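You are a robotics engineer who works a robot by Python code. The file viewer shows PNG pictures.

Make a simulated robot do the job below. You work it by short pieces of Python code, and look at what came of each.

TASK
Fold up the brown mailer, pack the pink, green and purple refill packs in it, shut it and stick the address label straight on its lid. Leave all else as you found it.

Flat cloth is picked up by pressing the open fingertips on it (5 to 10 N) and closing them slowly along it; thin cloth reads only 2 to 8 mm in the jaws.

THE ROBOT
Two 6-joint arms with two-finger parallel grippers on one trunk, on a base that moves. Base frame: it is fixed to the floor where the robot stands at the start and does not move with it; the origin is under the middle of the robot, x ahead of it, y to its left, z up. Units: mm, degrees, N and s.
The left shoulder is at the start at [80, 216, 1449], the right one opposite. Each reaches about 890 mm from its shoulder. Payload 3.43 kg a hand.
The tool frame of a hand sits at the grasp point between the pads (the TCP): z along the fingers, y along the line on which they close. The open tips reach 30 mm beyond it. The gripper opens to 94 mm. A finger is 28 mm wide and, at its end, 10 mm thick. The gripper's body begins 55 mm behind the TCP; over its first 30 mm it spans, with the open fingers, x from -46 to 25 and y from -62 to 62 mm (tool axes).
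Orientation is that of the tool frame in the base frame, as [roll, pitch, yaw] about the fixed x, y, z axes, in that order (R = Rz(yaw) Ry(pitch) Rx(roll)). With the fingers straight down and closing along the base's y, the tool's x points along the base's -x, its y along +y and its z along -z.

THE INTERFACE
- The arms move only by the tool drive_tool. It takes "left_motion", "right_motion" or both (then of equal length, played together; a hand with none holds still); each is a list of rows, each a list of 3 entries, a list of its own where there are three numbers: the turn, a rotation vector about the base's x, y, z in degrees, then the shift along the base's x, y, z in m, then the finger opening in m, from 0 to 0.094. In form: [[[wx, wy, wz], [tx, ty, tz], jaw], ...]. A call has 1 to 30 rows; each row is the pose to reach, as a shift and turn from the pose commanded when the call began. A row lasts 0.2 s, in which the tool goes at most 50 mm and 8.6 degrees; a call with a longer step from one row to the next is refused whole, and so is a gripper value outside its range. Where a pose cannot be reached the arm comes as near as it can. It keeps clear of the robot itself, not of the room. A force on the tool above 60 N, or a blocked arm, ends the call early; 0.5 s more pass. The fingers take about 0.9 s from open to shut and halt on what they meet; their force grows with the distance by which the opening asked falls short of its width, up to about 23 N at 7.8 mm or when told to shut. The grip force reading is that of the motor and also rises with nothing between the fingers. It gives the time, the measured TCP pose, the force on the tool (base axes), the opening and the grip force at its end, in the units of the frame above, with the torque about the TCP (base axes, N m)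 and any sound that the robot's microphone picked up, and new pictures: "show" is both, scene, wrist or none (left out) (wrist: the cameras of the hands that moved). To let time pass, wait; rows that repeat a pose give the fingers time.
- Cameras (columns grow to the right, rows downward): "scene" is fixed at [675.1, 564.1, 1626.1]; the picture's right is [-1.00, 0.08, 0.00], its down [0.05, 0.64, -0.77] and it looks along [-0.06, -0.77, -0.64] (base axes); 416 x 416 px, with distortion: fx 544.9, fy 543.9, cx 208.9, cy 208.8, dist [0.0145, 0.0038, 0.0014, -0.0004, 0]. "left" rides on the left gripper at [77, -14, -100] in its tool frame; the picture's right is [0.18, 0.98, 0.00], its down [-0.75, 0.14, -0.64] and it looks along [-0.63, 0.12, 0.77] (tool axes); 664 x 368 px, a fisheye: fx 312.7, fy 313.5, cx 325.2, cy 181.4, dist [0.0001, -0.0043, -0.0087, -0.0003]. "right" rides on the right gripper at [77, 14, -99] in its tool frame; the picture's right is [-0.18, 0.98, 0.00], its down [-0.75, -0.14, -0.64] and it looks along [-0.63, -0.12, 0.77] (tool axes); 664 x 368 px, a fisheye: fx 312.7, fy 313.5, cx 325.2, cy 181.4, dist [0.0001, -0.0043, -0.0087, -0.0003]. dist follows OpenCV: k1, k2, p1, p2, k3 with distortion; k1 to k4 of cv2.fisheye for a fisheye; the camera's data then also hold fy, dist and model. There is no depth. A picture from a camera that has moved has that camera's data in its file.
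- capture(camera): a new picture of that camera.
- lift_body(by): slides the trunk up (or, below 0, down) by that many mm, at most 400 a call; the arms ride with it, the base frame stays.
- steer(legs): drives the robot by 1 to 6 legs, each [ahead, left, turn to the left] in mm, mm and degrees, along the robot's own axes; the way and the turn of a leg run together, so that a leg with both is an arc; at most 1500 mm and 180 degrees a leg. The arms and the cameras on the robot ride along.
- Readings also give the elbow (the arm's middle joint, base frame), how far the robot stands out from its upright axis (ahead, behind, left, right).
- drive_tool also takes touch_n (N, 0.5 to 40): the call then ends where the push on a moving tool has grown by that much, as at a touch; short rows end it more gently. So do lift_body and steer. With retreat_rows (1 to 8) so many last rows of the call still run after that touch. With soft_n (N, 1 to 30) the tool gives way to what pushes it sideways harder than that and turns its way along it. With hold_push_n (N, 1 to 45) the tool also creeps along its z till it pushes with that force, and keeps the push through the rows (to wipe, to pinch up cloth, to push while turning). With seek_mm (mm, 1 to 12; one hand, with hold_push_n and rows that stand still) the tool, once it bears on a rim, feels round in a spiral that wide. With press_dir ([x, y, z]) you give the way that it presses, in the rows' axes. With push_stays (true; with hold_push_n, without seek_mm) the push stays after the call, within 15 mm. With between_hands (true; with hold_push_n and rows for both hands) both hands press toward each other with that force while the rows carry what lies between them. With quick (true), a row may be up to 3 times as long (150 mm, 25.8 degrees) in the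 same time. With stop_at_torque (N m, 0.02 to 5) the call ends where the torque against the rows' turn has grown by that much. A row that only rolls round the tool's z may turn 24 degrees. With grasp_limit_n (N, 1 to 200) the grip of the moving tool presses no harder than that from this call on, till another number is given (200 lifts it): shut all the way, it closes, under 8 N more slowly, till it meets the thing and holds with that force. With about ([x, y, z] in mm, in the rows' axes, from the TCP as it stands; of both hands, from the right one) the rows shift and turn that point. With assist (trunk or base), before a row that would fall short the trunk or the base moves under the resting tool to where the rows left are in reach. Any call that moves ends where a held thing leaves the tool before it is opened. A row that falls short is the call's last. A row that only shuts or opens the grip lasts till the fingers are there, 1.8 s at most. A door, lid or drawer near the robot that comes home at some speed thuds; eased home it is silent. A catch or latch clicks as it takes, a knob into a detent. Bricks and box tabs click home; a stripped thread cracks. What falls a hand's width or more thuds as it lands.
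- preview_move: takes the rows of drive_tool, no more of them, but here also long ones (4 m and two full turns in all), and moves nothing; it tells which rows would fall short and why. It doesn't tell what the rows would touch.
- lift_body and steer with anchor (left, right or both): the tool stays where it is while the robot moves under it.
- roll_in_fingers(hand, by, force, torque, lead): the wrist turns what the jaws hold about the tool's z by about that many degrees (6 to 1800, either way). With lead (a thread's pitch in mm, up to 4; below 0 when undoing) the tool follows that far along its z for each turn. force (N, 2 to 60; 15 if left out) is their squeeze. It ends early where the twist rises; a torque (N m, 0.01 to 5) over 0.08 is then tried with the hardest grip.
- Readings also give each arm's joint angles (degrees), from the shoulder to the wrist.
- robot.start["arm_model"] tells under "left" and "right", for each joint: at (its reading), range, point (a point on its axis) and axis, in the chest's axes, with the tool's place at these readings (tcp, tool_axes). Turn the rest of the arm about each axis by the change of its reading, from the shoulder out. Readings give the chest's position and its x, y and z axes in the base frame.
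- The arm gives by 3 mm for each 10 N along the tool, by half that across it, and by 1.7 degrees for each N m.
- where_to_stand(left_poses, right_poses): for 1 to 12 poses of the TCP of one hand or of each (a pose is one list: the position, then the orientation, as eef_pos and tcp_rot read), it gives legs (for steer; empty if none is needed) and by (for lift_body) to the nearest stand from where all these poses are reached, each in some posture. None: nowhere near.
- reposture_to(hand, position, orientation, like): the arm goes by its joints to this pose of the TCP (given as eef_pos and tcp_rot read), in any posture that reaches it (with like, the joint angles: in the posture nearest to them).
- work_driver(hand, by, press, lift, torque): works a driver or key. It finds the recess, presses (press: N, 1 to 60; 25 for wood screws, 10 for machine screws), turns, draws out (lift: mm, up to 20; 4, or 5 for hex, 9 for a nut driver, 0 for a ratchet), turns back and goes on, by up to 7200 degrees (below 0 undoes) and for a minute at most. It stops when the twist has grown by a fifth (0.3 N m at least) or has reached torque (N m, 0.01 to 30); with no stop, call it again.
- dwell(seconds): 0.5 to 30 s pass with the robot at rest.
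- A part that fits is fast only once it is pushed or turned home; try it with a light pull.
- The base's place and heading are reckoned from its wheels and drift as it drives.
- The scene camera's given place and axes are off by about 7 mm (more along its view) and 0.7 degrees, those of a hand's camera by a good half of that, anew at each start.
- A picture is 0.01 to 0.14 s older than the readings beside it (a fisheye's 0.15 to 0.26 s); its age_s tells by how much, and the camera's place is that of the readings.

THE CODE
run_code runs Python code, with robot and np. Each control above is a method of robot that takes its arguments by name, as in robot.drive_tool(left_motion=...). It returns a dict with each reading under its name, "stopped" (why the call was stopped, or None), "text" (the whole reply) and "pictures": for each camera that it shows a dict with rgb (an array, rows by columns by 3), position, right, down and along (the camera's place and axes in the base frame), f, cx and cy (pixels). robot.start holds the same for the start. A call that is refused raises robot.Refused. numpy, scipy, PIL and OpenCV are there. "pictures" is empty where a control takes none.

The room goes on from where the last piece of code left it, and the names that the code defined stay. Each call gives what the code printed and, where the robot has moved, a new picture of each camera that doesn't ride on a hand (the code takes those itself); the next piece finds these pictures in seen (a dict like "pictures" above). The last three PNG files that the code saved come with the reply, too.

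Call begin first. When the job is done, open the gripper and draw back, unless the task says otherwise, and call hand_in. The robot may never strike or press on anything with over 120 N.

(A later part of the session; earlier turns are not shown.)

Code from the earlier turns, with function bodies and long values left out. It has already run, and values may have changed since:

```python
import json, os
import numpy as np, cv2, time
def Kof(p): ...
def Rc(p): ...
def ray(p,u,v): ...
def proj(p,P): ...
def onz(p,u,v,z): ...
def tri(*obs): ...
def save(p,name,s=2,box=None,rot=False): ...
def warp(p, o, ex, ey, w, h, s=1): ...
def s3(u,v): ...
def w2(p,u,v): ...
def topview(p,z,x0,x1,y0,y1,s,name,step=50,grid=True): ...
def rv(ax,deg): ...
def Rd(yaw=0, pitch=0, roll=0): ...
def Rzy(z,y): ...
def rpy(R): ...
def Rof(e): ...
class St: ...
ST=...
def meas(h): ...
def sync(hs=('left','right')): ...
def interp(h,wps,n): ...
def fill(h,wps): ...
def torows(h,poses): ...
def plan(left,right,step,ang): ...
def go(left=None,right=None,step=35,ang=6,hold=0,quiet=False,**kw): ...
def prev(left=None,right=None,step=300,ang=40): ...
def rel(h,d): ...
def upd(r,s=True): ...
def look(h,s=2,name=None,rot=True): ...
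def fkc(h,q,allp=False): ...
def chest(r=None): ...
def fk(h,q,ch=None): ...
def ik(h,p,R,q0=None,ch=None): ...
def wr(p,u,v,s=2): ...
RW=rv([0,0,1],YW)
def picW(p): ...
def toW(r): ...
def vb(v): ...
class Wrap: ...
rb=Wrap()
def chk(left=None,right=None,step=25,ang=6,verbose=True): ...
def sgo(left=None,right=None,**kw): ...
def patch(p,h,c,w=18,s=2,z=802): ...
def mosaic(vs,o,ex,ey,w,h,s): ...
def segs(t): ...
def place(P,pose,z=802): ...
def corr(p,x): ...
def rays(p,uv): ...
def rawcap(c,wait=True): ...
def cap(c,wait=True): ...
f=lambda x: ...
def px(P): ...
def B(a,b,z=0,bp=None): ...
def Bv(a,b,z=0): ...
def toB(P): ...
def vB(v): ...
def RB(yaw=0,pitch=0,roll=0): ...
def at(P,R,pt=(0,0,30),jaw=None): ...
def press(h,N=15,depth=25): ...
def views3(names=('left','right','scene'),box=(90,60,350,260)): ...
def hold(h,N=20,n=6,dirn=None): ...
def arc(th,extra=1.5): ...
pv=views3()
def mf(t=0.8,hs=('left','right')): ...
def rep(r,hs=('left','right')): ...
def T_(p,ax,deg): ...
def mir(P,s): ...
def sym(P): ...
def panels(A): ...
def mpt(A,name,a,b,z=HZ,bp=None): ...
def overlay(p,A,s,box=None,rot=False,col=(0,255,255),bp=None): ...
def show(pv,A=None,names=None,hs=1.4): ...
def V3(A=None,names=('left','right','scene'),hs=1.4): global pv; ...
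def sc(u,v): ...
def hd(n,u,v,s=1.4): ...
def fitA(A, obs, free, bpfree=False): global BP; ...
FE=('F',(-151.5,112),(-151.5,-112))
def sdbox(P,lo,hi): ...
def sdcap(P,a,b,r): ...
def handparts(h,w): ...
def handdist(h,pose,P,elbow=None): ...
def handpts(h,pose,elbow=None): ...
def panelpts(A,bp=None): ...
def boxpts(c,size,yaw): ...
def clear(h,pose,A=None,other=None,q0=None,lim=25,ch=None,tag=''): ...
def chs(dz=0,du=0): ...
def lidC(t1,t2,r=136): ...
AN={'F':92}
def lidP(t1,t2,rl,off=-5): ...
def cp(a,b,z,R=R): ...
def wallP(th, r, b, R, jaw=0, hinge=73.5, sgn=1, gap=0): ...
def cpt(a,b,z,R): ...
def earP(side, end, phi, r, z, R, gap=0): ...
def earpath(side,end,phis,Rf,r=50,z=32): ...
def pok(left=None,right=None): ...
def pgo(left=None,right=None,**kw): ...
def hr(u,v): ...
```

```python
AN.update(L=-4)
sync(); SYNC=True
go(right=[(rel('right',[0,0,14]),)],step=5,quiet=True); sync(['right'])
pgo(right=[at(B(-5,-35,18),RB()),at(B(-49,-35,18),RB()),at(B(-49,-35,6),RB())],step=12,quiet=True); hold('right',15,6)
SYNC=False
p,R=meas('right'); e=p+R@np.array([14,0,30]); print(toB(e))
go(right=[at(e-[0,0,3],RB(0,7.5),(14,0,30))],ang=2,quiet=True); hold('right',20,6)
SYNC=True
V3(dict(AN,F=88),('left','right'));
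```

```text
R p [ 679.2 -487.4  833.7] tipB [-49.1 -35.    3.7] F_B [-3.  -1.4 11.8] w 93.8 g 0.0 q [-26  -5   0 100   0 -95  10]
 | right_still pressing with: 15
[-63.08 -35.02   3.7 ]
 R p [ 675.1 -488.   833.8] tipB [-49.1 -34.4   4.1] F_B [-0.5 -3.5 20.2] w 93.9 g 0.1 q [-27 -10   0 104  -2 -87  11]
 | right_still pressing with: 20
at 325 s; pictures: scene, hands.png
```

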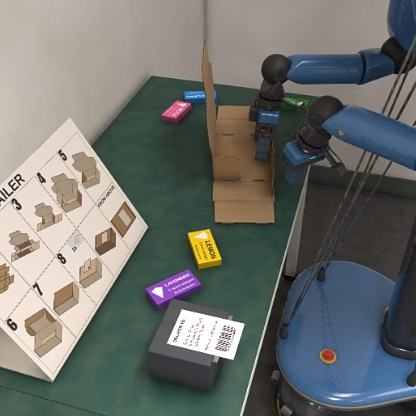

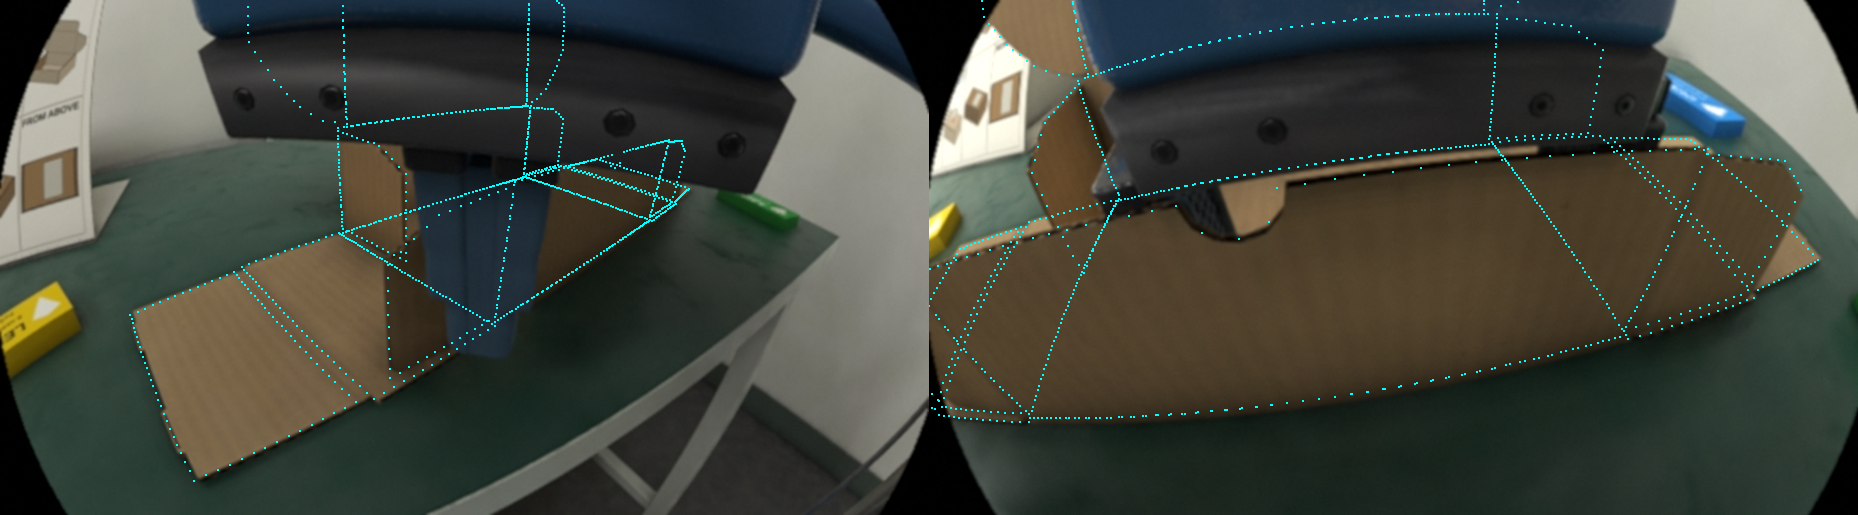

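```python
AN['F']=88
WF=earpath(1,-1,[0,15,30,45,60,75,90,105,118,126],lambda p:RB(-90+p*0.3,22),z=28)
for w,p in WF[::3]: clear('left',w,dict(AN,Fl=p),ST.cmd['right'],lim=15,tag=str(p))
pgo(left=[WF[0][0]],step=10,quiet=True)
SYNC=False
pgo(left=[w for w,p in WF[1:7]],step=5,quiet=True,touch_n=6); mf()
if ST.ok:
    pgo(left=[w for w,p in WF[7:]],step=5,quiet=True,touch_n=6); mf(1.2,hs=['left'])
    V3(dict(AN,Fl=126),('left',)); os.rename('hands.png','hands0.png')
    pgo(left=[earP(1,-1,100,50,28,RB(-60,22)),at(B(-15,150,45),RB(-70,20)),at(B(0,150,90),RB(-90,10))],step=8,quiet=True)
    AN['Fl']=90
SYNC=True; V3(AN,('left','scene'));
```

```text
0 l q [-10 -30 120  20 -81 -66]  zmin 23 f+/Fl:-0
45 l q [ -8 -26 118  18 -79 -53]  zmin 23 f+/Fl:-0 f-/Fl:3
90 l q [-17 -22 116  11 -75 -31]  zmin 23 f+/Fl:4 f-/Fl:0
126 l q [-28 -20 114   3 -73  -9]  zmin 23 f-/Fl:-1
  L tipB [-23.  128.1  29.1] F_B [0.62 0.68 0.3 ] w 0.3
  R tipB [-49.1 -34.4   4.1] F_B [-0.61 -2.46 20.05] w 93.9
  L tipB [-25.5  93.2  29.2] F_B [0.78 0.8  0.7 ] w 0.3
at 340 s; pictures: scene, hands0.png, hands.png, scene.png
```

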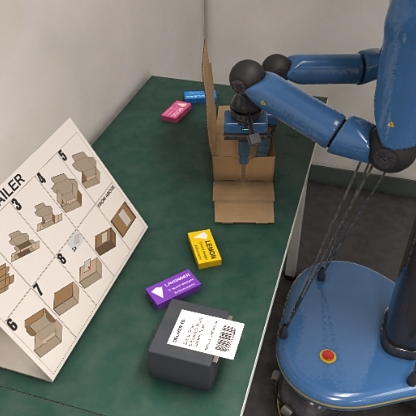

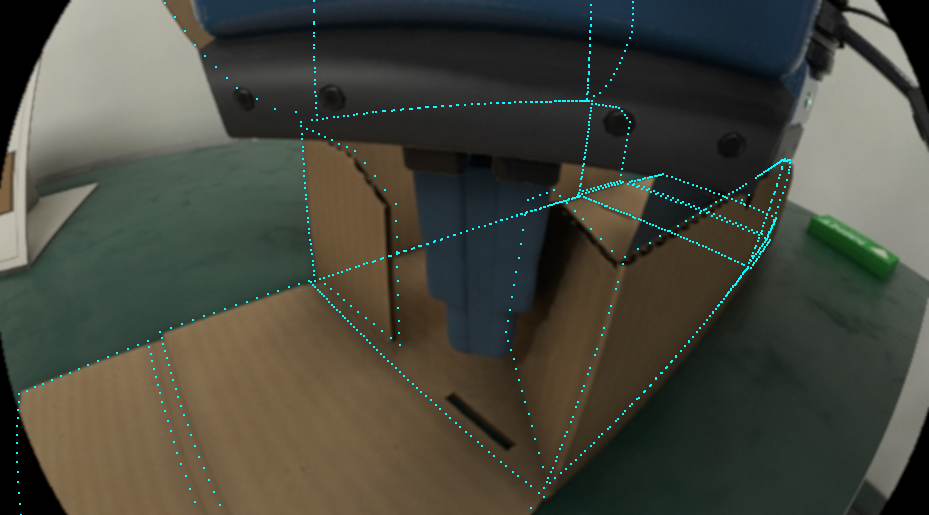

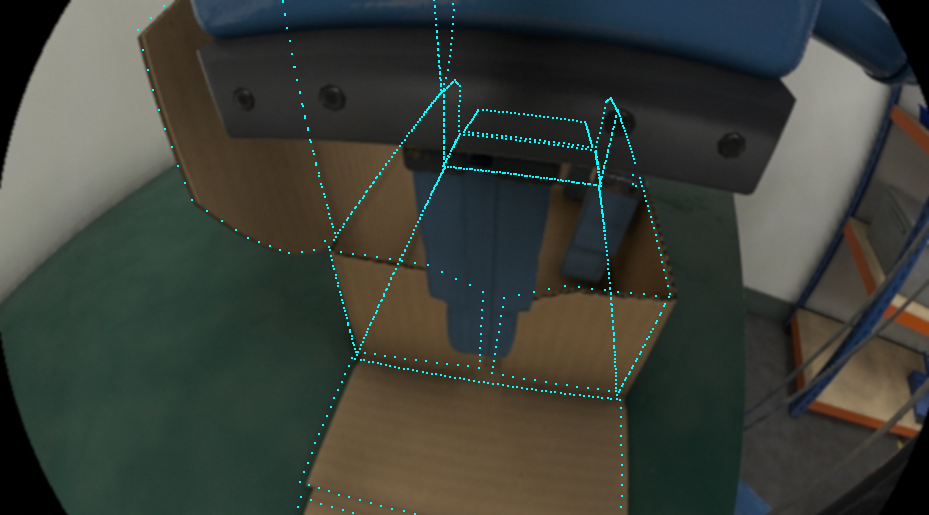

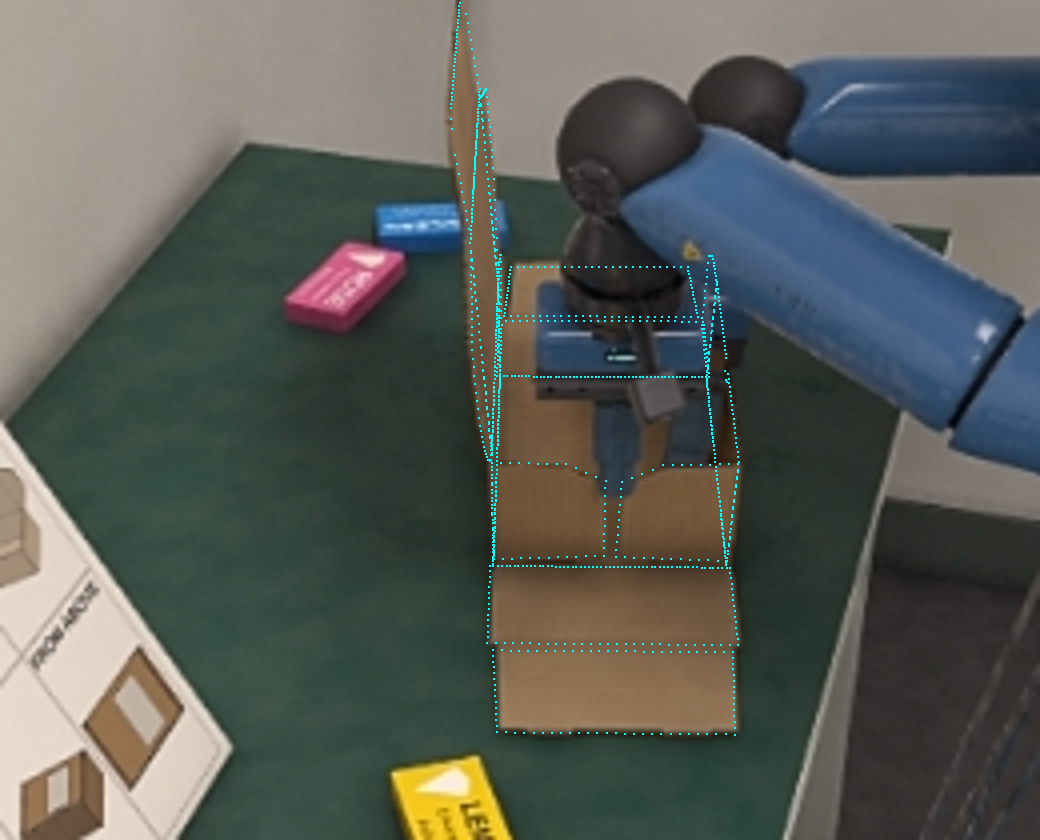

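```python
def unhold(h,R=None,dz=14):
    sync([h]); p,R0=meas(h); e=p+R0@np.array([0,0,30]); R=R0 if R is None else R
    go(**{h:[at(e+[0,0,0],R),at(e+[0,0,dz+3],R)]},step=4,ang=3,quiet=True); sync([h])
def sethold(h,a,b,jaw,pitch=0,N=20):
    pgo(**{h:[at(B(a,b,18),RB(),jaw=jaw)]},step=12,hold=2,quiet=True); pgo(**{h:[at(B(a,b,6),RB())]},step=6,quiet=True); hold(h,N if pitch==0 else 14,6)
    if pitch:
        global SYNC
        SYNC=False; p,R=meas(h); e=p+R@np.array([14,0,30])
        go(**{h:[at(e-[0,0,3],RB(0,pitch),(14,0,30))]},ang=2,quiet=True); hold(h,N,6); SYNC=True
unhold('right',RB()); sethold('right',-49,-58,70,7)
pgo(left=[at(B(0,175,125),RB(-90,0),jaw=94)],step=15,hold=3,quiet=True)
AN.update(F=88.5); V3(AN,('left',),2);
```

```text
R p [ 685.1 -510.7  833.1] tipB [-49.7 -59.    3.1] F_B [-2.3 -0.9 13.2] w 70.2 g 0.2 q [-22  -6   0 101   0 -94   6]
 | right_still pressing with: 14
 R p [ 682.3 -512.4  834.2] tipB [-49.5 -59.9   4.4] F_B [-2.9 -2.6 17.8] w 70.2 g 0.1 q [-22 -10   0 105  -1 -88   6]
 | right_still pressing with: 20
left hand would fall short: row 1 (row 1: joint 5 at its end (1 is at the shoulder); short by 7.0 mm and 2.0 degrees; the last pose is in reach with the trunk moved by 50.0 mm; with assist the robot looks for a place from which the rows are in reach)
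Traceback (most recent call last):
  File "code54", line 12, in <module>
    pgo(left=[at(B(0,175,125),RB(-90,0),jaw=94)],step=15,hold=3,quiet=True)
    ~~~^^^^^^^^^^^^^^^^^^^^^^^^^^^^^^^^^^^^^^^^^^^^^^^^^^^^^^^^^^^^^^^^^^^^
  File "code47", line 11, in pgo
    if not pok(left,right): raise RuntimeError('preview short')
                            ^^^^^^^^^^^^^^^^^^^^^^^^^^^^^^^^^^^
RuntimeError: preview short
at 348 s; pictures: scene
```

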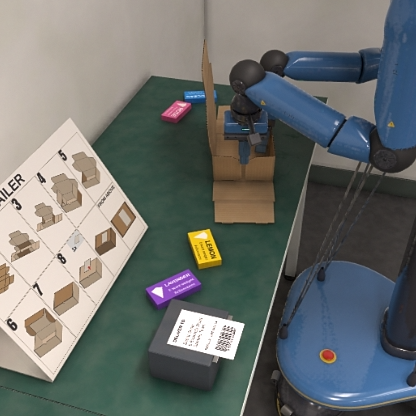

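```python
w=at(B(-5,120,100),RB(-10,10),jaw=94); clear('left',w,AN,ST.cmd['right'])
pgo(left=[at(B(-10,150,100),RB(-60,12)),w],step=15,hold=3,quiet=True)
AN.update(F=88.5); V3(AN,('left',),2);
```

```text
l q [ -28  -10  122   -6 -103   33]  zmin 98
at 352 s; pictures: scene, hands.png
```

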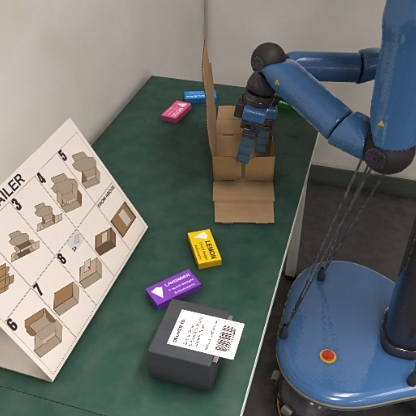

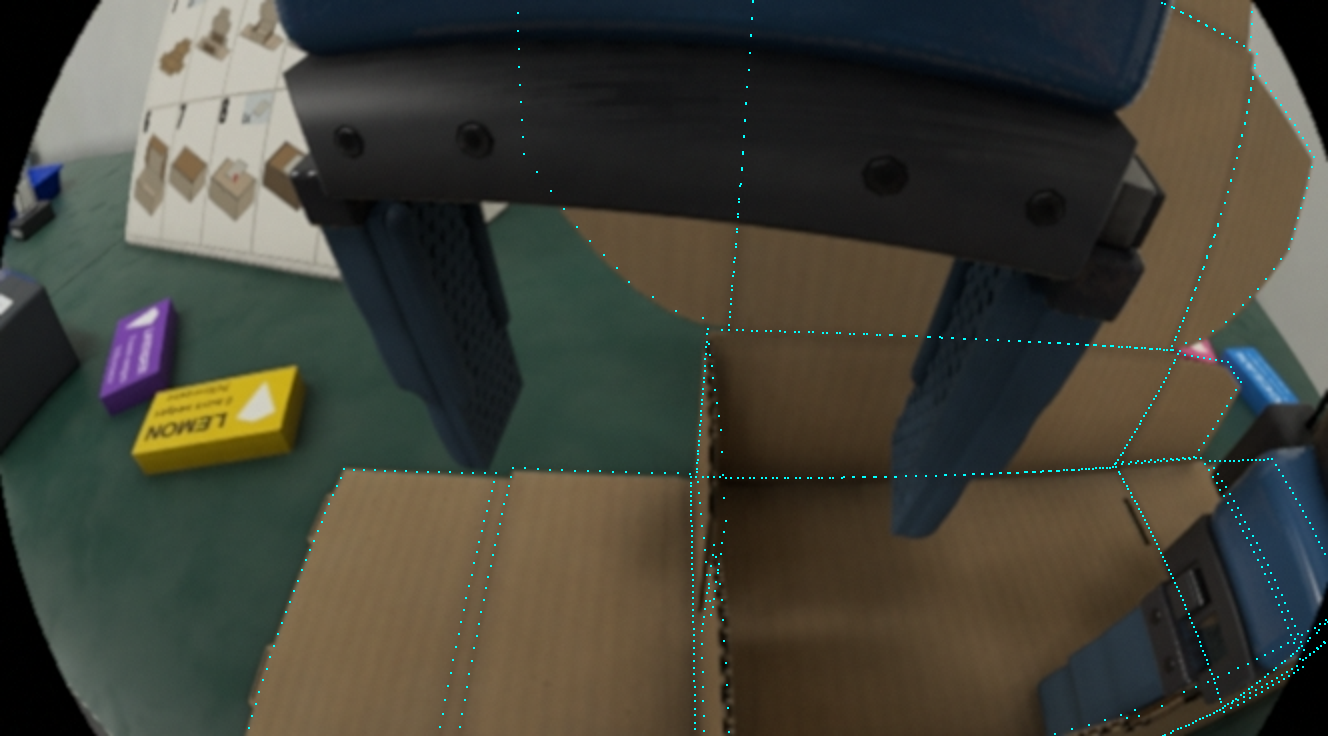

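```python
AN.update(Fl=90.5,Bl=90.5)
pgo(left=[at(B(0,200,100),RB(0,5),jaw=0),at(B(0,292,50),RB())],step=25,quiet=True)
unhold('right',RB())
r=rb.lift_body(by=65); upd(r)
pgo(left=[at(B(0,294,25),RB())],right=[at(B(-49,-58,30),RB())],step=15,quiet=True)
pgo(left=[at(B(0,294,8),RB())],quiet=True)
go(left=[at(B(0,294,-6),RB())],step=1.5,touch_n=2.5,quiet=True); z0=toB(meas('left')[0])[2]-30
sethold('right',-49,-58,70,7,22)
SYNC=False; sync(['left'])
for b in (290,288,286.5,285,283.5,282,280.5):
    go(left=[at(B(0,b,z0-0.6),RB())],step=2,quiet=True); r=mf(0.6,hs=['left'])
    if vB(RW.T@np.array(r['left_mean force']))[1]>4: break
print(b,z0); V3(AN,('left',),1.4);
```

```text
L p [ 637.1 -159.5  944. ] tipB [  2.1 291.5 114. ] F_B [-0.3  0.1 -0.1] w 0.1 g 18.1 q [   9  -17    0  119    0 -102    7]
 R p [ 684.8 -509.8  908.3] tipB [-49.9 -58.   78.3] F_B [ 0.6  0.  -0.2] w 70.2 g 0.2 q [-22  -6   0 103   0 -96   6]
 L p [ 632.8 -157.7  830.5] tipB [ -1.5 294.4   0.5] F_B [-2.2  1.3  0.4] w 0.1 g 18.0 q [ 10 -16   0  97   0 -82   6]
 STOPPED: stopped in row 8 (left hand): the force on the tool changed by as much as was asked; the commanded pose now li
 R p [ 686.  -509.8  832.5] tipB [-48.9 -58.4   2.5] F_B [-3.3 -1.8 14.5] w 70.2 g 0.0 q [-22  -4   0  87   0 -83   6]
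 | right_still pressing with: 14
 R p [ 681.4 -509.9  834.4] tipB [-49.8 -57.2   4.6] F_B [-3.9 -0.7 23.5] w 70.2 g 0.0 q [-22  -9   0  91  -1 -76   6]
 | right_still pressing with: 22
  L tipB [ -0.4 288.6  -0.2] F_B [-0.06  0.38  0.3 ] w 0.1
  L tipB [  0.3 286.8   0. ] F_B [0.3  1.73 1.96] w 0.1
  L tipB [  0.7 287.1  -0.1] F_B [-0.86  1.86  2.22] w 0.1
  L tipB [  0.8 286.8  -0.1] F_B [0.27 4.63 1.06] w 0.1
285 0.49999999999999645
at 374 s; pictures: scene, hands.png
```

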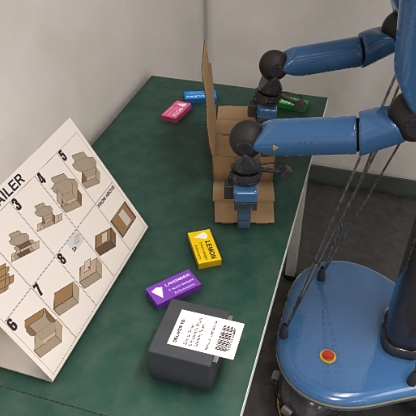

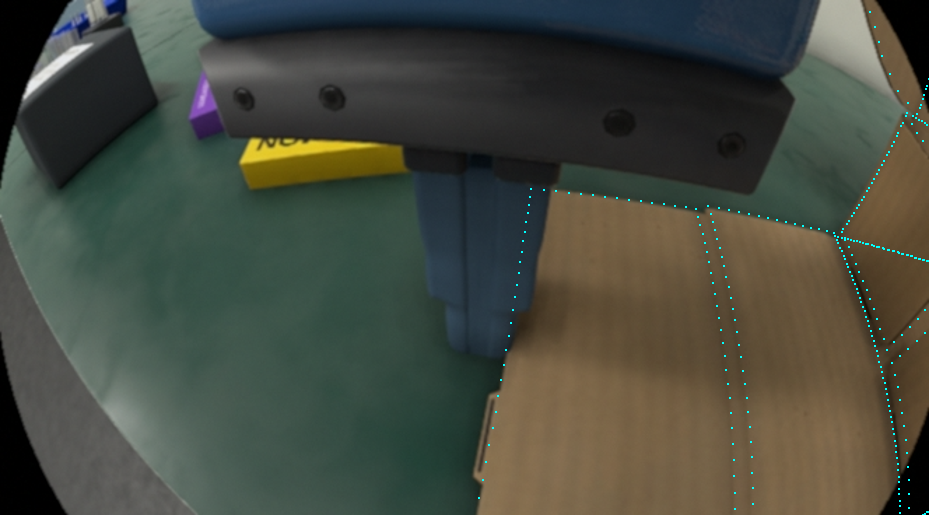

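```python
def sideC(t1,t2,r=76,o=0):
    a=np.radians(t1); m=np.radians(t1+t2/2); c=np.radians(t1+t2)
    return 115+79*np.cos(a)+7*np.cos(m)+r*np.cos(c)+o*np.sin(c), 1.5+79*np.sin(a)+7*np.sin(m)+r*np.sin(c)-o*np.cos(c)
def sideP(s,t1,t2,off=-2,rl=0,r=76,a=0,o=1.5):
    b,z=sideC(t1,t2,r,o); return at(B(a,s*(b+off),z-0.3),RB(0,0,-s*rl),(0,-10*s,30))
path=[(0,3),(0,7),(2,13),(7,21),(14,28)]
pgo(left=[sideP(1,*t) for t in path],step=5,quiet=True); mf(hs=['left'])
pgo(left=[sideP(1,*t,-1.5) for t in [(20,33),(26,38),(32,42)]],step=5,quiet=True); mf(hs=['left'])
V3(dict(AN,Sl=32,Il=42),('left','scene'));
```

```text
L tipB [  0.5 261.6  74.4] F_B [0.13 2.38 0.1 ] w 0.1
  L tipB [  1.2 216.8 122.1] F_B [1.16 1.21 0.2 ] w 0.1
at 384 s; pictures: scene, hands.png, scene.png
```

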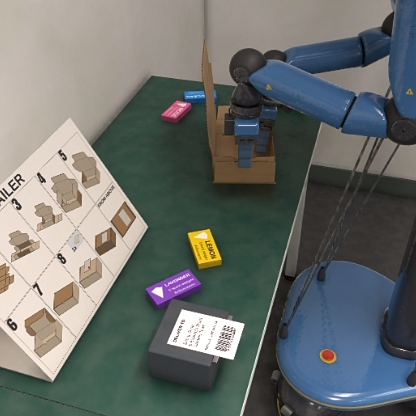

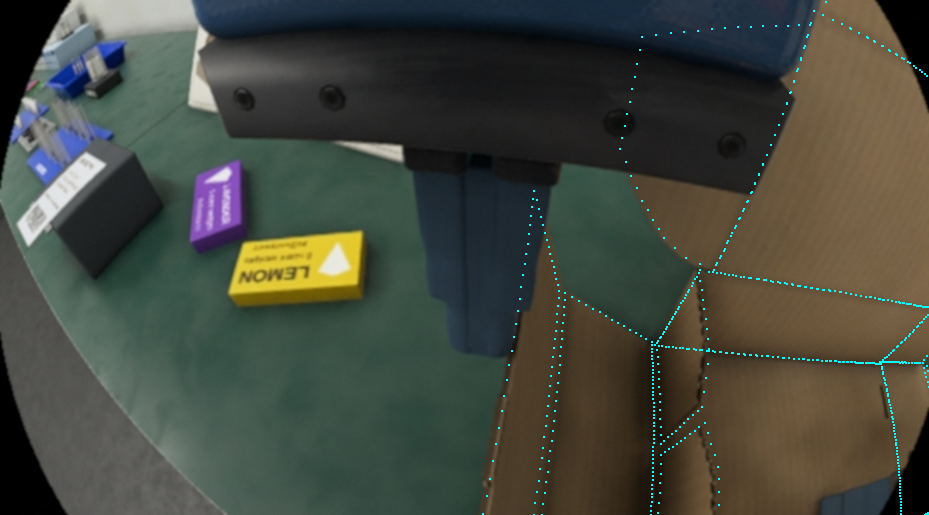

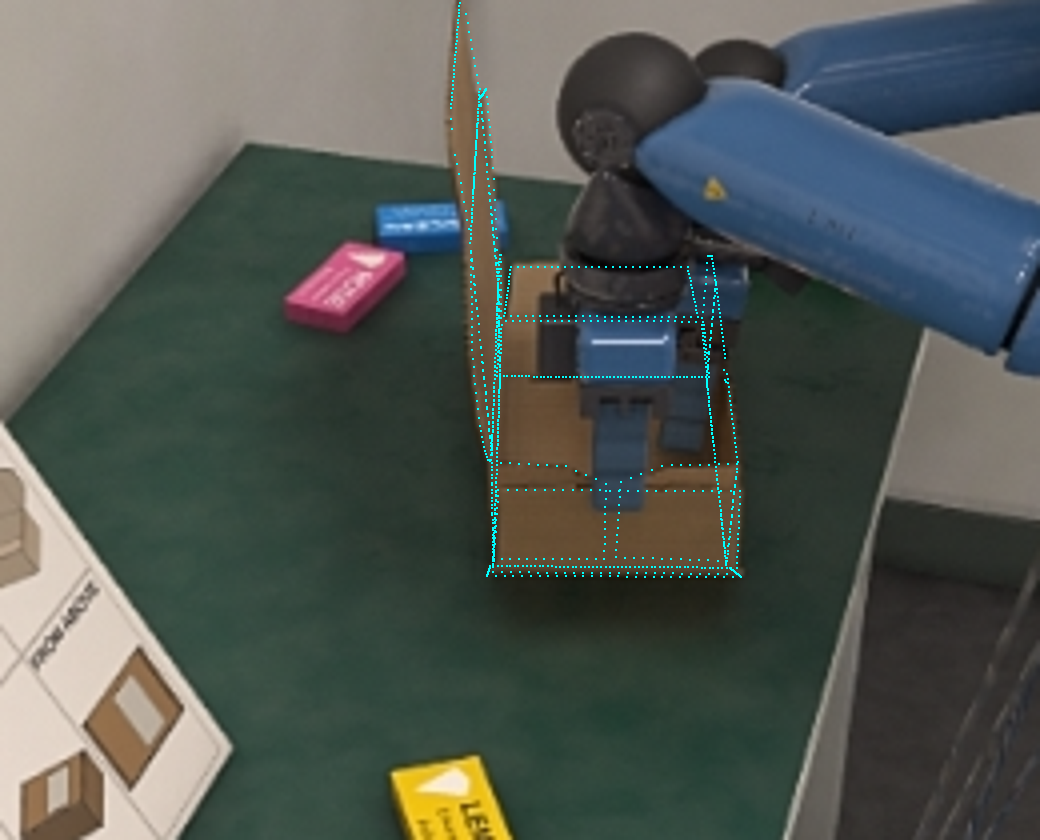

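```python
path=[(37,44,73,0),(43,46,65,-0),(50,47,55,3),(57,50,48,8),(65,55,46,14)]
for t in path[2:]+[(80,65,45,20),(90,85,45,25)]: clear('left',sideP(1,t[0],t[1],-1,t[3],t[2]),dict(AN,Sl=t[0],Il=t[1]),ST.cmd['right'],lim=15)
pgo(left=[sideP(1,t[0],t[1],-1,t[3],t[2]) for t in path],step=5,ang=3,quiet=True,touch_n=8); mf(hs=['left'])
if ST.ok:
    pgo(left=[sideP(1,t[0],t[1],-1,t[3],t[2]) for t in [(73,60,45,17),(81,66,45,20)]],step=5,ang=3,quiet=True,touch_n=8); mf(hs=['left'])
V3(dict(AN,Sl=81,Il=66),('left','right','scene'));
```

```text
l q [ -13  -11  115    3 -103   30]  zmin 122 f-/Il:-1
 l q [-13 -11 114   7 -99  30]  zmin 118 f-/Il:-0
 l q [-12 -12 113  12 -95  30]  zmin 116 f-/Il:-0
 l q [-14 -11 110  17 -89  32]  zmin 106 f+/Il:2 f-/Il:-1
 l q [-15 -10 104  21 -81  30]  zmin 82 f+/Il:-6 f-/Il:-2
  L tipB [  0.1 134.  117.6] F_B [0.48 0.7  0.79] w 0.1
  L tipB [ -0.1  94.8 108.4] F_B [0.13 0.6  1.05] w 0.1
at 392 s; pictures: scene, hands.png, scene.png
```

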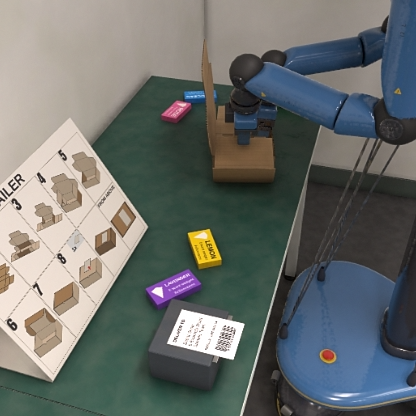

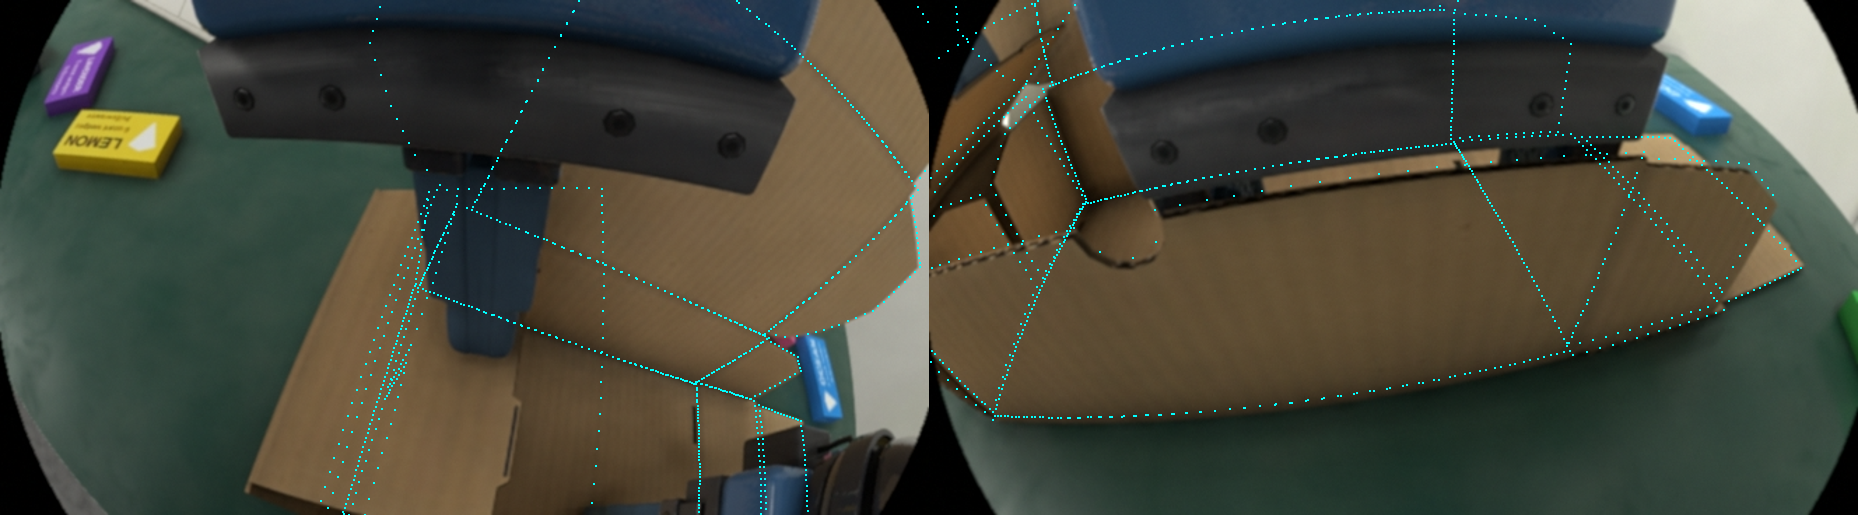

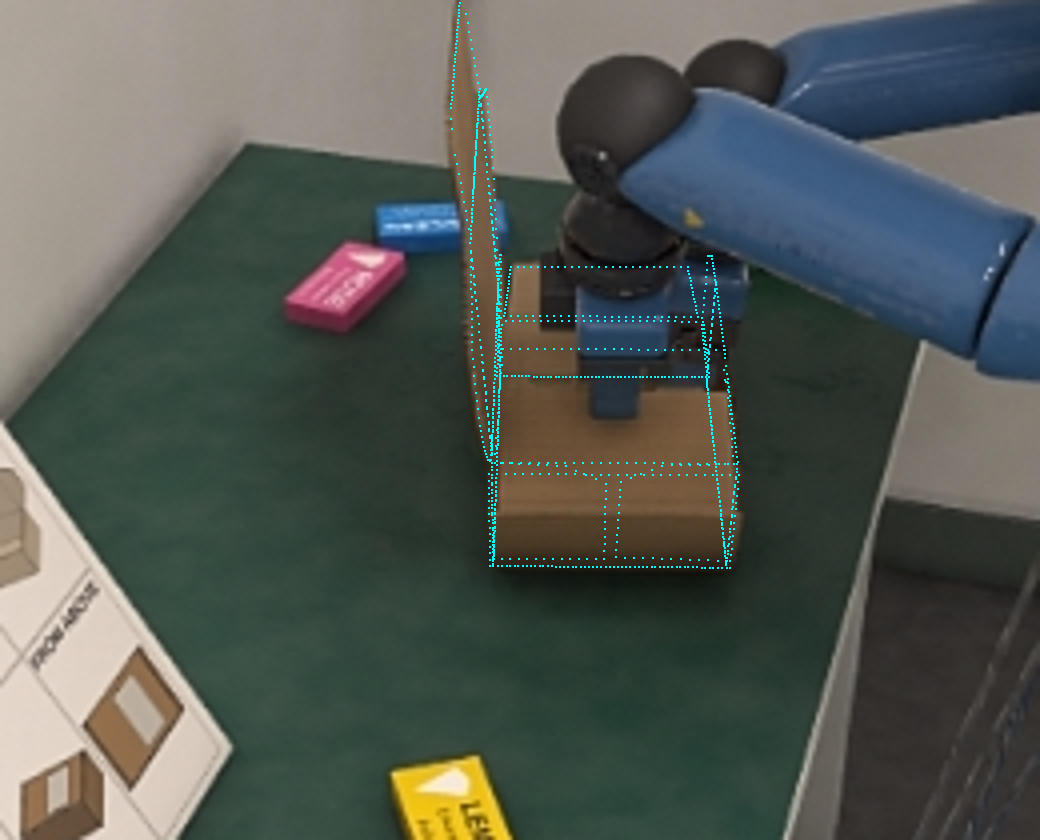

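```python
fitA(AN,[('Sl',(-75.5,194,0),hd('left',248,486)),('Il',(-68,277,0),sc(727,391)),('Il',(-68,277,0),(68,277,0),hd('left',519,370)),('Sl',(-75.5,194,0),(75.5,194,0),sc(620,514))],['Sl','Il']) if AN.update(Sl=62,Il=88) is None else 0
t1,t2=AN['Sl'],AN['Il']
p,R=meas('left'); c=toB(p+R@np.array([0,-10,30])); print(c,[ (r,np.round(sideC(t1,t2,r,1.5),1)) for r in (60,65,70,76)])
for t in [(70,86),(80,83),(89,82)]: print(np.round(sideC(*t,68,1.5))); clear('left',sideP(1,*t,0,22,68),dict(AN,Sl=t[0],Il=t[1]),ST.cmd['right'],lim=20)
```

```text
{'Sl': 62.2, 'Il': 91.7} [ 716.5 -440.1   16.2] res [ 1.8 -2.1 -0.4 -0.6 -0.4 -0.7]
[ -0.01  85.45 111.9 ] [(60, array([ 96.5, 105.8])), (65, array([ 92., 108.])), (70, array([ 87.5, 110.2])), (76, array([ 82.1, 112.8]))]
[ 78. 111.]
 l q [-15 -10 109  19 -87  32]  zmin 103 f+/Il:0 f-/Il:-0
[ 60. 107.]
 l q [-18  -9 107  18 -85  34]  zmin 99 f+/Il:-2 f-/Il:-1
[45. 98.]
 l q [-20  -8 104  18 -83  36]  zmin 90 f+/Il:-4 f-/Il:-2
at 392 s; pictures: none, as the robot has not moved
```

```python
pgo(left=[sideP(1,*t,0,22,70) for t in [(70,89),(78,87),(85,86)]],step=4,ang=3,quiet=True,touch_n=8); mf(hs=['left'])
V3(dict(AN,Sl=85,Il=86),('left','scene'));
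```

```text
L tipB [ 1.1 57.3 94. ] F_B [0.9  0.4  0.84] w 0.1
at 396 s; pictures: scene, hands.png, scene.png
```

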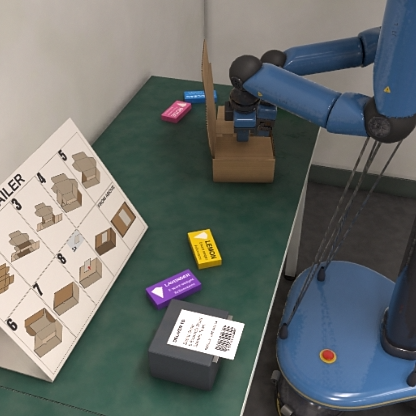

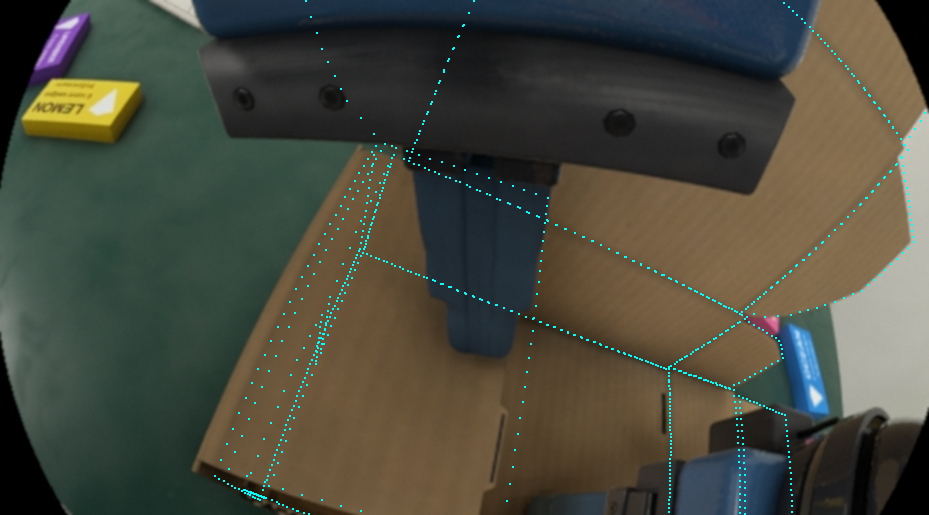

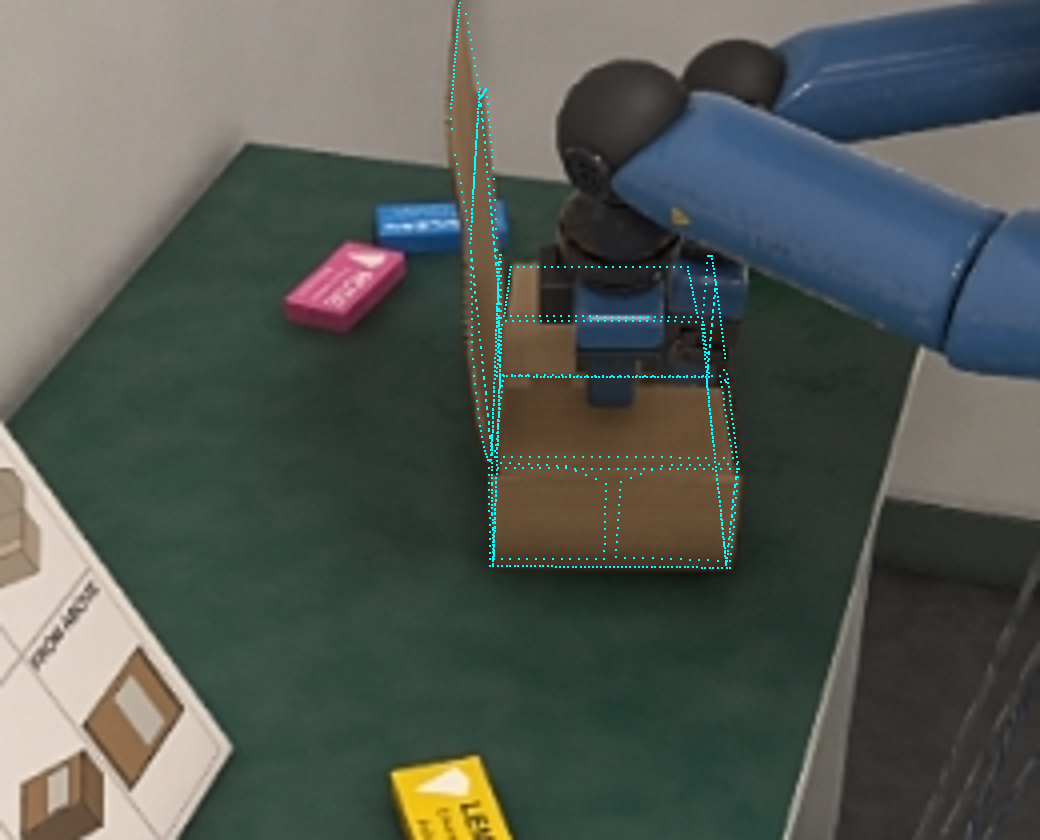

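```python
def inner(s,b,z,rl,jaw,a=0):   # pose by the inner finger's pad-side tip edge
    return at(B(a,s*b,z),RB(0,0,-s*rl),(0,-s*jaw/2,30),jaw)
def outer(s,b,z,rl,jaw,a=0):   # pose by the outer finger's pad-side tip edge
    return at(B(a,s*b,z),RB(0,0,-s*rl),(0,s*jaw/2,30),jaw)
p,R=ST.cmd['left']; c=toB(p+R@np.array([0,0,30])); print(c)
W=[inner(1,c[1]+1,c[2]+0.5,8,0),inner(1,c[1]+2,c[2]+1,0,0)]
W2=[inner(1,c[1]+2+5*j/94,c[2]+1,0,j) for j in np.linspace(0,94,20)[1:]]
for w in (W[-1],W2[-1]): clear('left',w,dict(AN,Sl=80,Il=92),ST.cmd['right'],lim=25)
pgo(left=W,step=4,ang=3,quiet=True); mf(hs=['left'])
pgo(left=W2,step=10,hold=2,quiet=True); mf(hs=['left'])
V3(dict(AN,Sl=78,Il=92),('left','scene'));
```

```text
[ 0.   57.94 94.1 ]
 l q [-31   1  98   0 -99  47]  zmin 95 f+/Il:-0 f-/Il:-2
 l q [ -25   -4  104    0 -100   41]  zmin 95 f-/Il:-1
  L tipB [ 2.3 60.2 95.6] F_B [-0.19  0.09  0.4 ] w 0.1
  L tipB [  3.1 110.7  95.5] F_B [ 0.11  0.11 -0.07] w 93.9
at 405 s; pictures: scene, hands.png, scene.png
```

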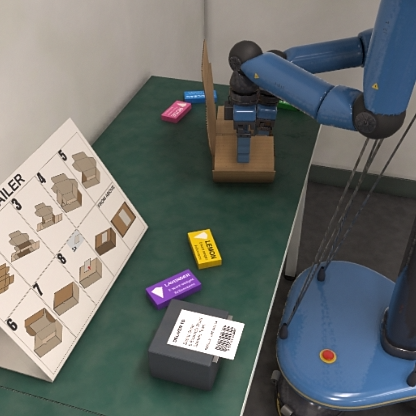

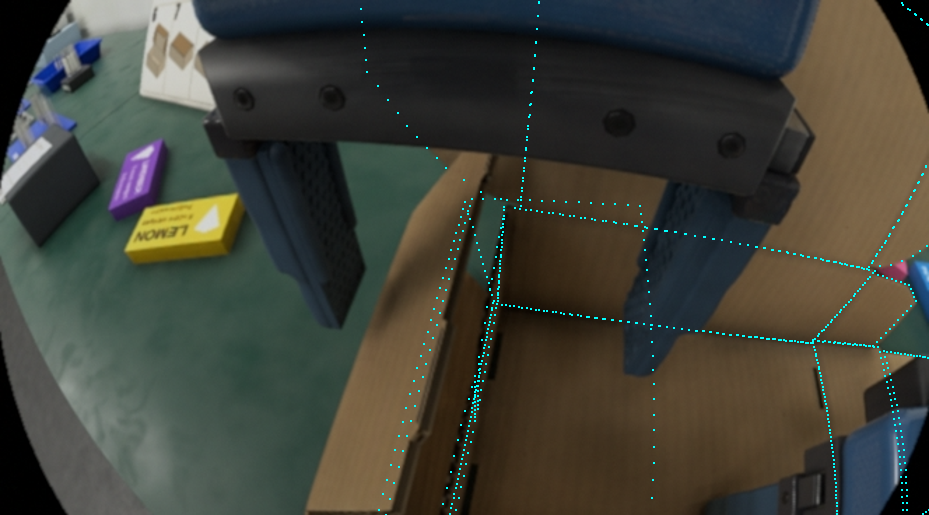

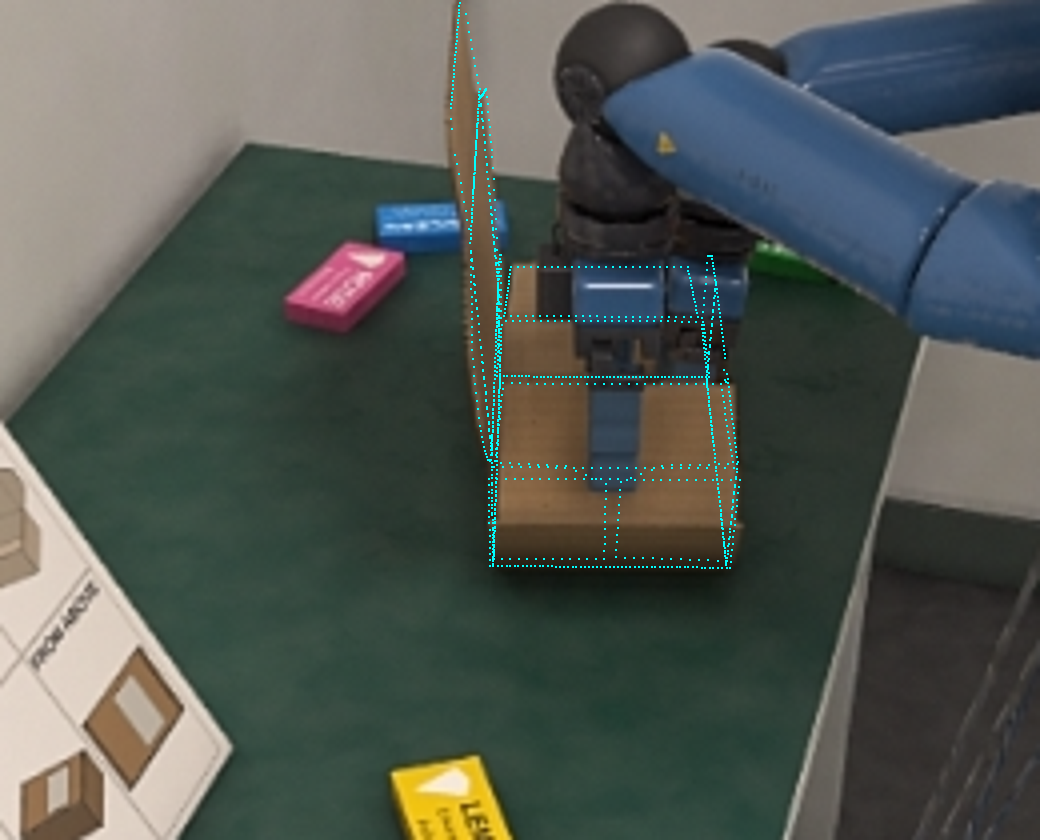

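```python
AN.update(Sl=55,Il=60)
fitA(AN,[('Sl',(75.5,194,0),hd('left',413,212)),('Il',(-68,277,0),sc(735,385)),('Il',(-68,277,0),(68,277,0),hd('left',447,310)),('Sl',(-75.5,194,0),(75.5,194,0),sc(620,524))],['Sl','Il'])
print(sideC(AN['Sl'],AN['Il']),sideC(AN['Sl'],AN['Il'],0),sideC(AN['Sl'],AN['Il'],40))
SYNC=True; sync(['left'])
W=[at(B(0,112,120),RB(0,0,-8)),at(B(0,110,150),RB(0,0,-22)),at(B(0,150,160),RB(0,0,-30)),at(B(0,215,130),RB(0,0,-45),jaw=60)]
for w in W: clear('left',w,AN,ST.cmd['right'],lim=20)
```

```text
{'Sl': 57.0, 'Il': 68.3} [ 716.5 -440.1   16.2] res [ 0.1 -0.8 -0.9 -0.8  0.  -0.5]
(np.float64(113.9327193813833), np.float64(136.76430266600326)) (np.float64(157.8777992145956), np.float64(74.75760981391997)) (np.float64(134.7488098286944), np.float64(107.39271131501644))
 l q [-20  -7 111   7 -99  37]  zmin 112 
 l q [-11 -11 117  20 -95  31]  zmin 129 
 l q [  3 -15 120  29 -96  19]  zmin 132 
 l q [  29  -16  108   45 -101   -7]  zmin 102
at 405 s; pictures: none, as the robot has not moved
```

```python
def pinchP(s,t1,t2,r,rl,jaw,gap=0):
    b,z=sideC(t1,t2,r,1.5+gap); return inner(s,b,z,rl,jaw)
PP=[(57,68,42,54,75,12),(57,68,42,54,75,0),(64,70,42,52,73,0),(71,73,42,49,70,0),(80,78,42,42,63,0),(87,86,42,32,57,0)]
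W=W[:3]+[inner(1,150,150,45,80)]
for t in PP:
    w=pinchP(1,*t); print(t,np.round(toB(w[0]+w[1]@np.array([0,w[2]/2,30])))); clear('left',w,dict(AN,Sl=t[0],Il=t[1]),ST.cmd['right'],lim=20)
pgo(left=W+[pinchP(1,*PP[0])],step=15,hold=2,quiet=True)
SYNC=False
pgo(left=[pinchP(1,*t) for t in PP[1:]],step=4,ang=2.5,quiet=True,touch_n=8); mf()
V3(dict(AN,Sl=87,Il=86),('left','scene'));
```

```text
(57, 68, 42, 54, 75, 12) [ -0. 189.  56.]
 l q [ 23 -15  94  53 -90 -13]  zmin 48 
(57, 68, 42, 54, 75, 0) [ -0. 179.  49.]
 l q [ 21 -14  93  54 -87 -12]  zmin 41 f-/Il:-0
(64, 70, 42, 52, 73, 0) [  0. 165.  53.]
 l q [ 17 -15  95  52 -84  -8]  zmin 45 f-/Il:0
(71, 73, 42, 49, 70, 0) [ -0. 151.  56.]
 l q [ 12 -15  97  50 -81  -3]  zmin 48 f-/Il:1
(80, 78, 42, 42, 63, 0) [ -0. 134.  60.]
 l q [  3 -15 100  42 -78   7]  zmin 54 f-/Il:1
(87, 86, 42, 32, 57, 0) [  0. 121.  62.]
 l q [ -6 -13 103  30 -78  19]  zmin 57 f+/Sl:2 f-/Il:1
  L tipB [ 0.7 97.4 77.4] F_B [0.17 0.76 0.63] w 57.6
  R tipB [-48.3 -57.    4.3] F_B [-3.13 -0.59 22.07] w 70.2
at 416 s; pictures: scene, hands.png, scene.png
```

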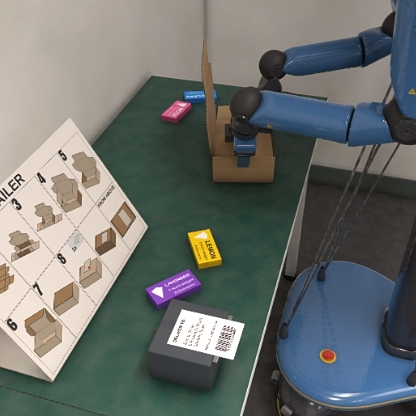

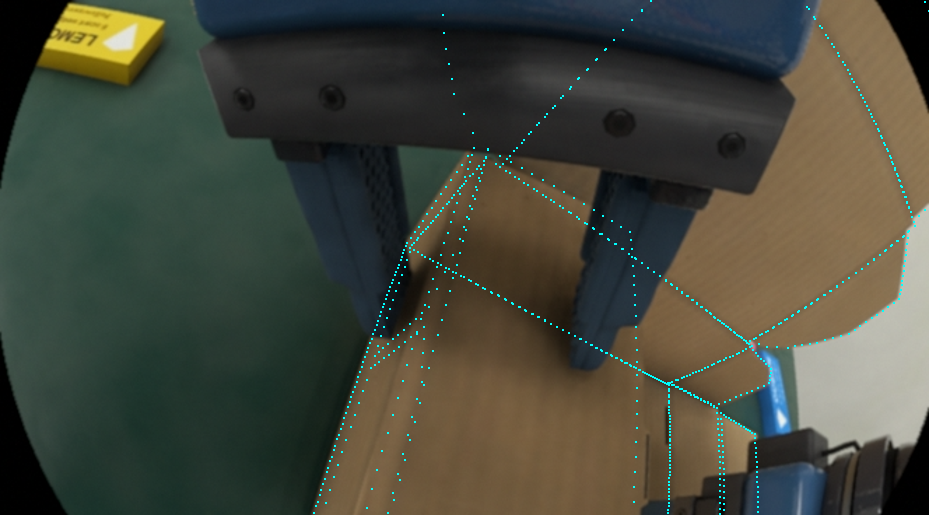

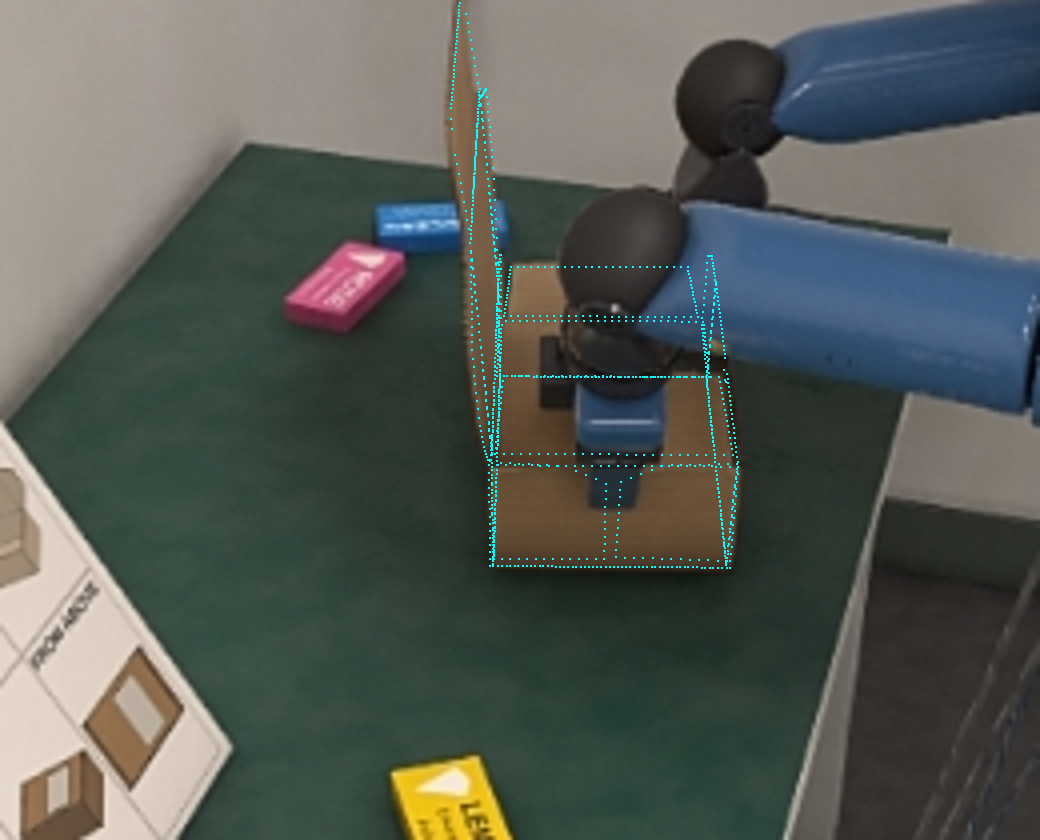

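```python
pgo(left=[outer(1,118,60,26,56),outer(1,117.5,55,16,54)],step=3,ang=2,quiet=True,touch_n=8); mf(hs=['left'])
if ST.ok:
    pgo(left=[outer(1,117.5,46,7,50),outer(1,117.5,38,0,46)],step=3,ang=2,quiet=True,touch_n=8); mf(hs=['left'])
V3(dict(AN,Sl=90,Il=138),('left','right','scene'));
```

```text
L tipB [-0.9 92.4 62.5] F_B [ 0.43 -0.09  1.73] w 54.3
  L tipB [-0.3 95.1 38.8] F_B [0.58 2.7  2.44] w 49.7
at 423 s; pictures: scene, hands.png, scene.png
```

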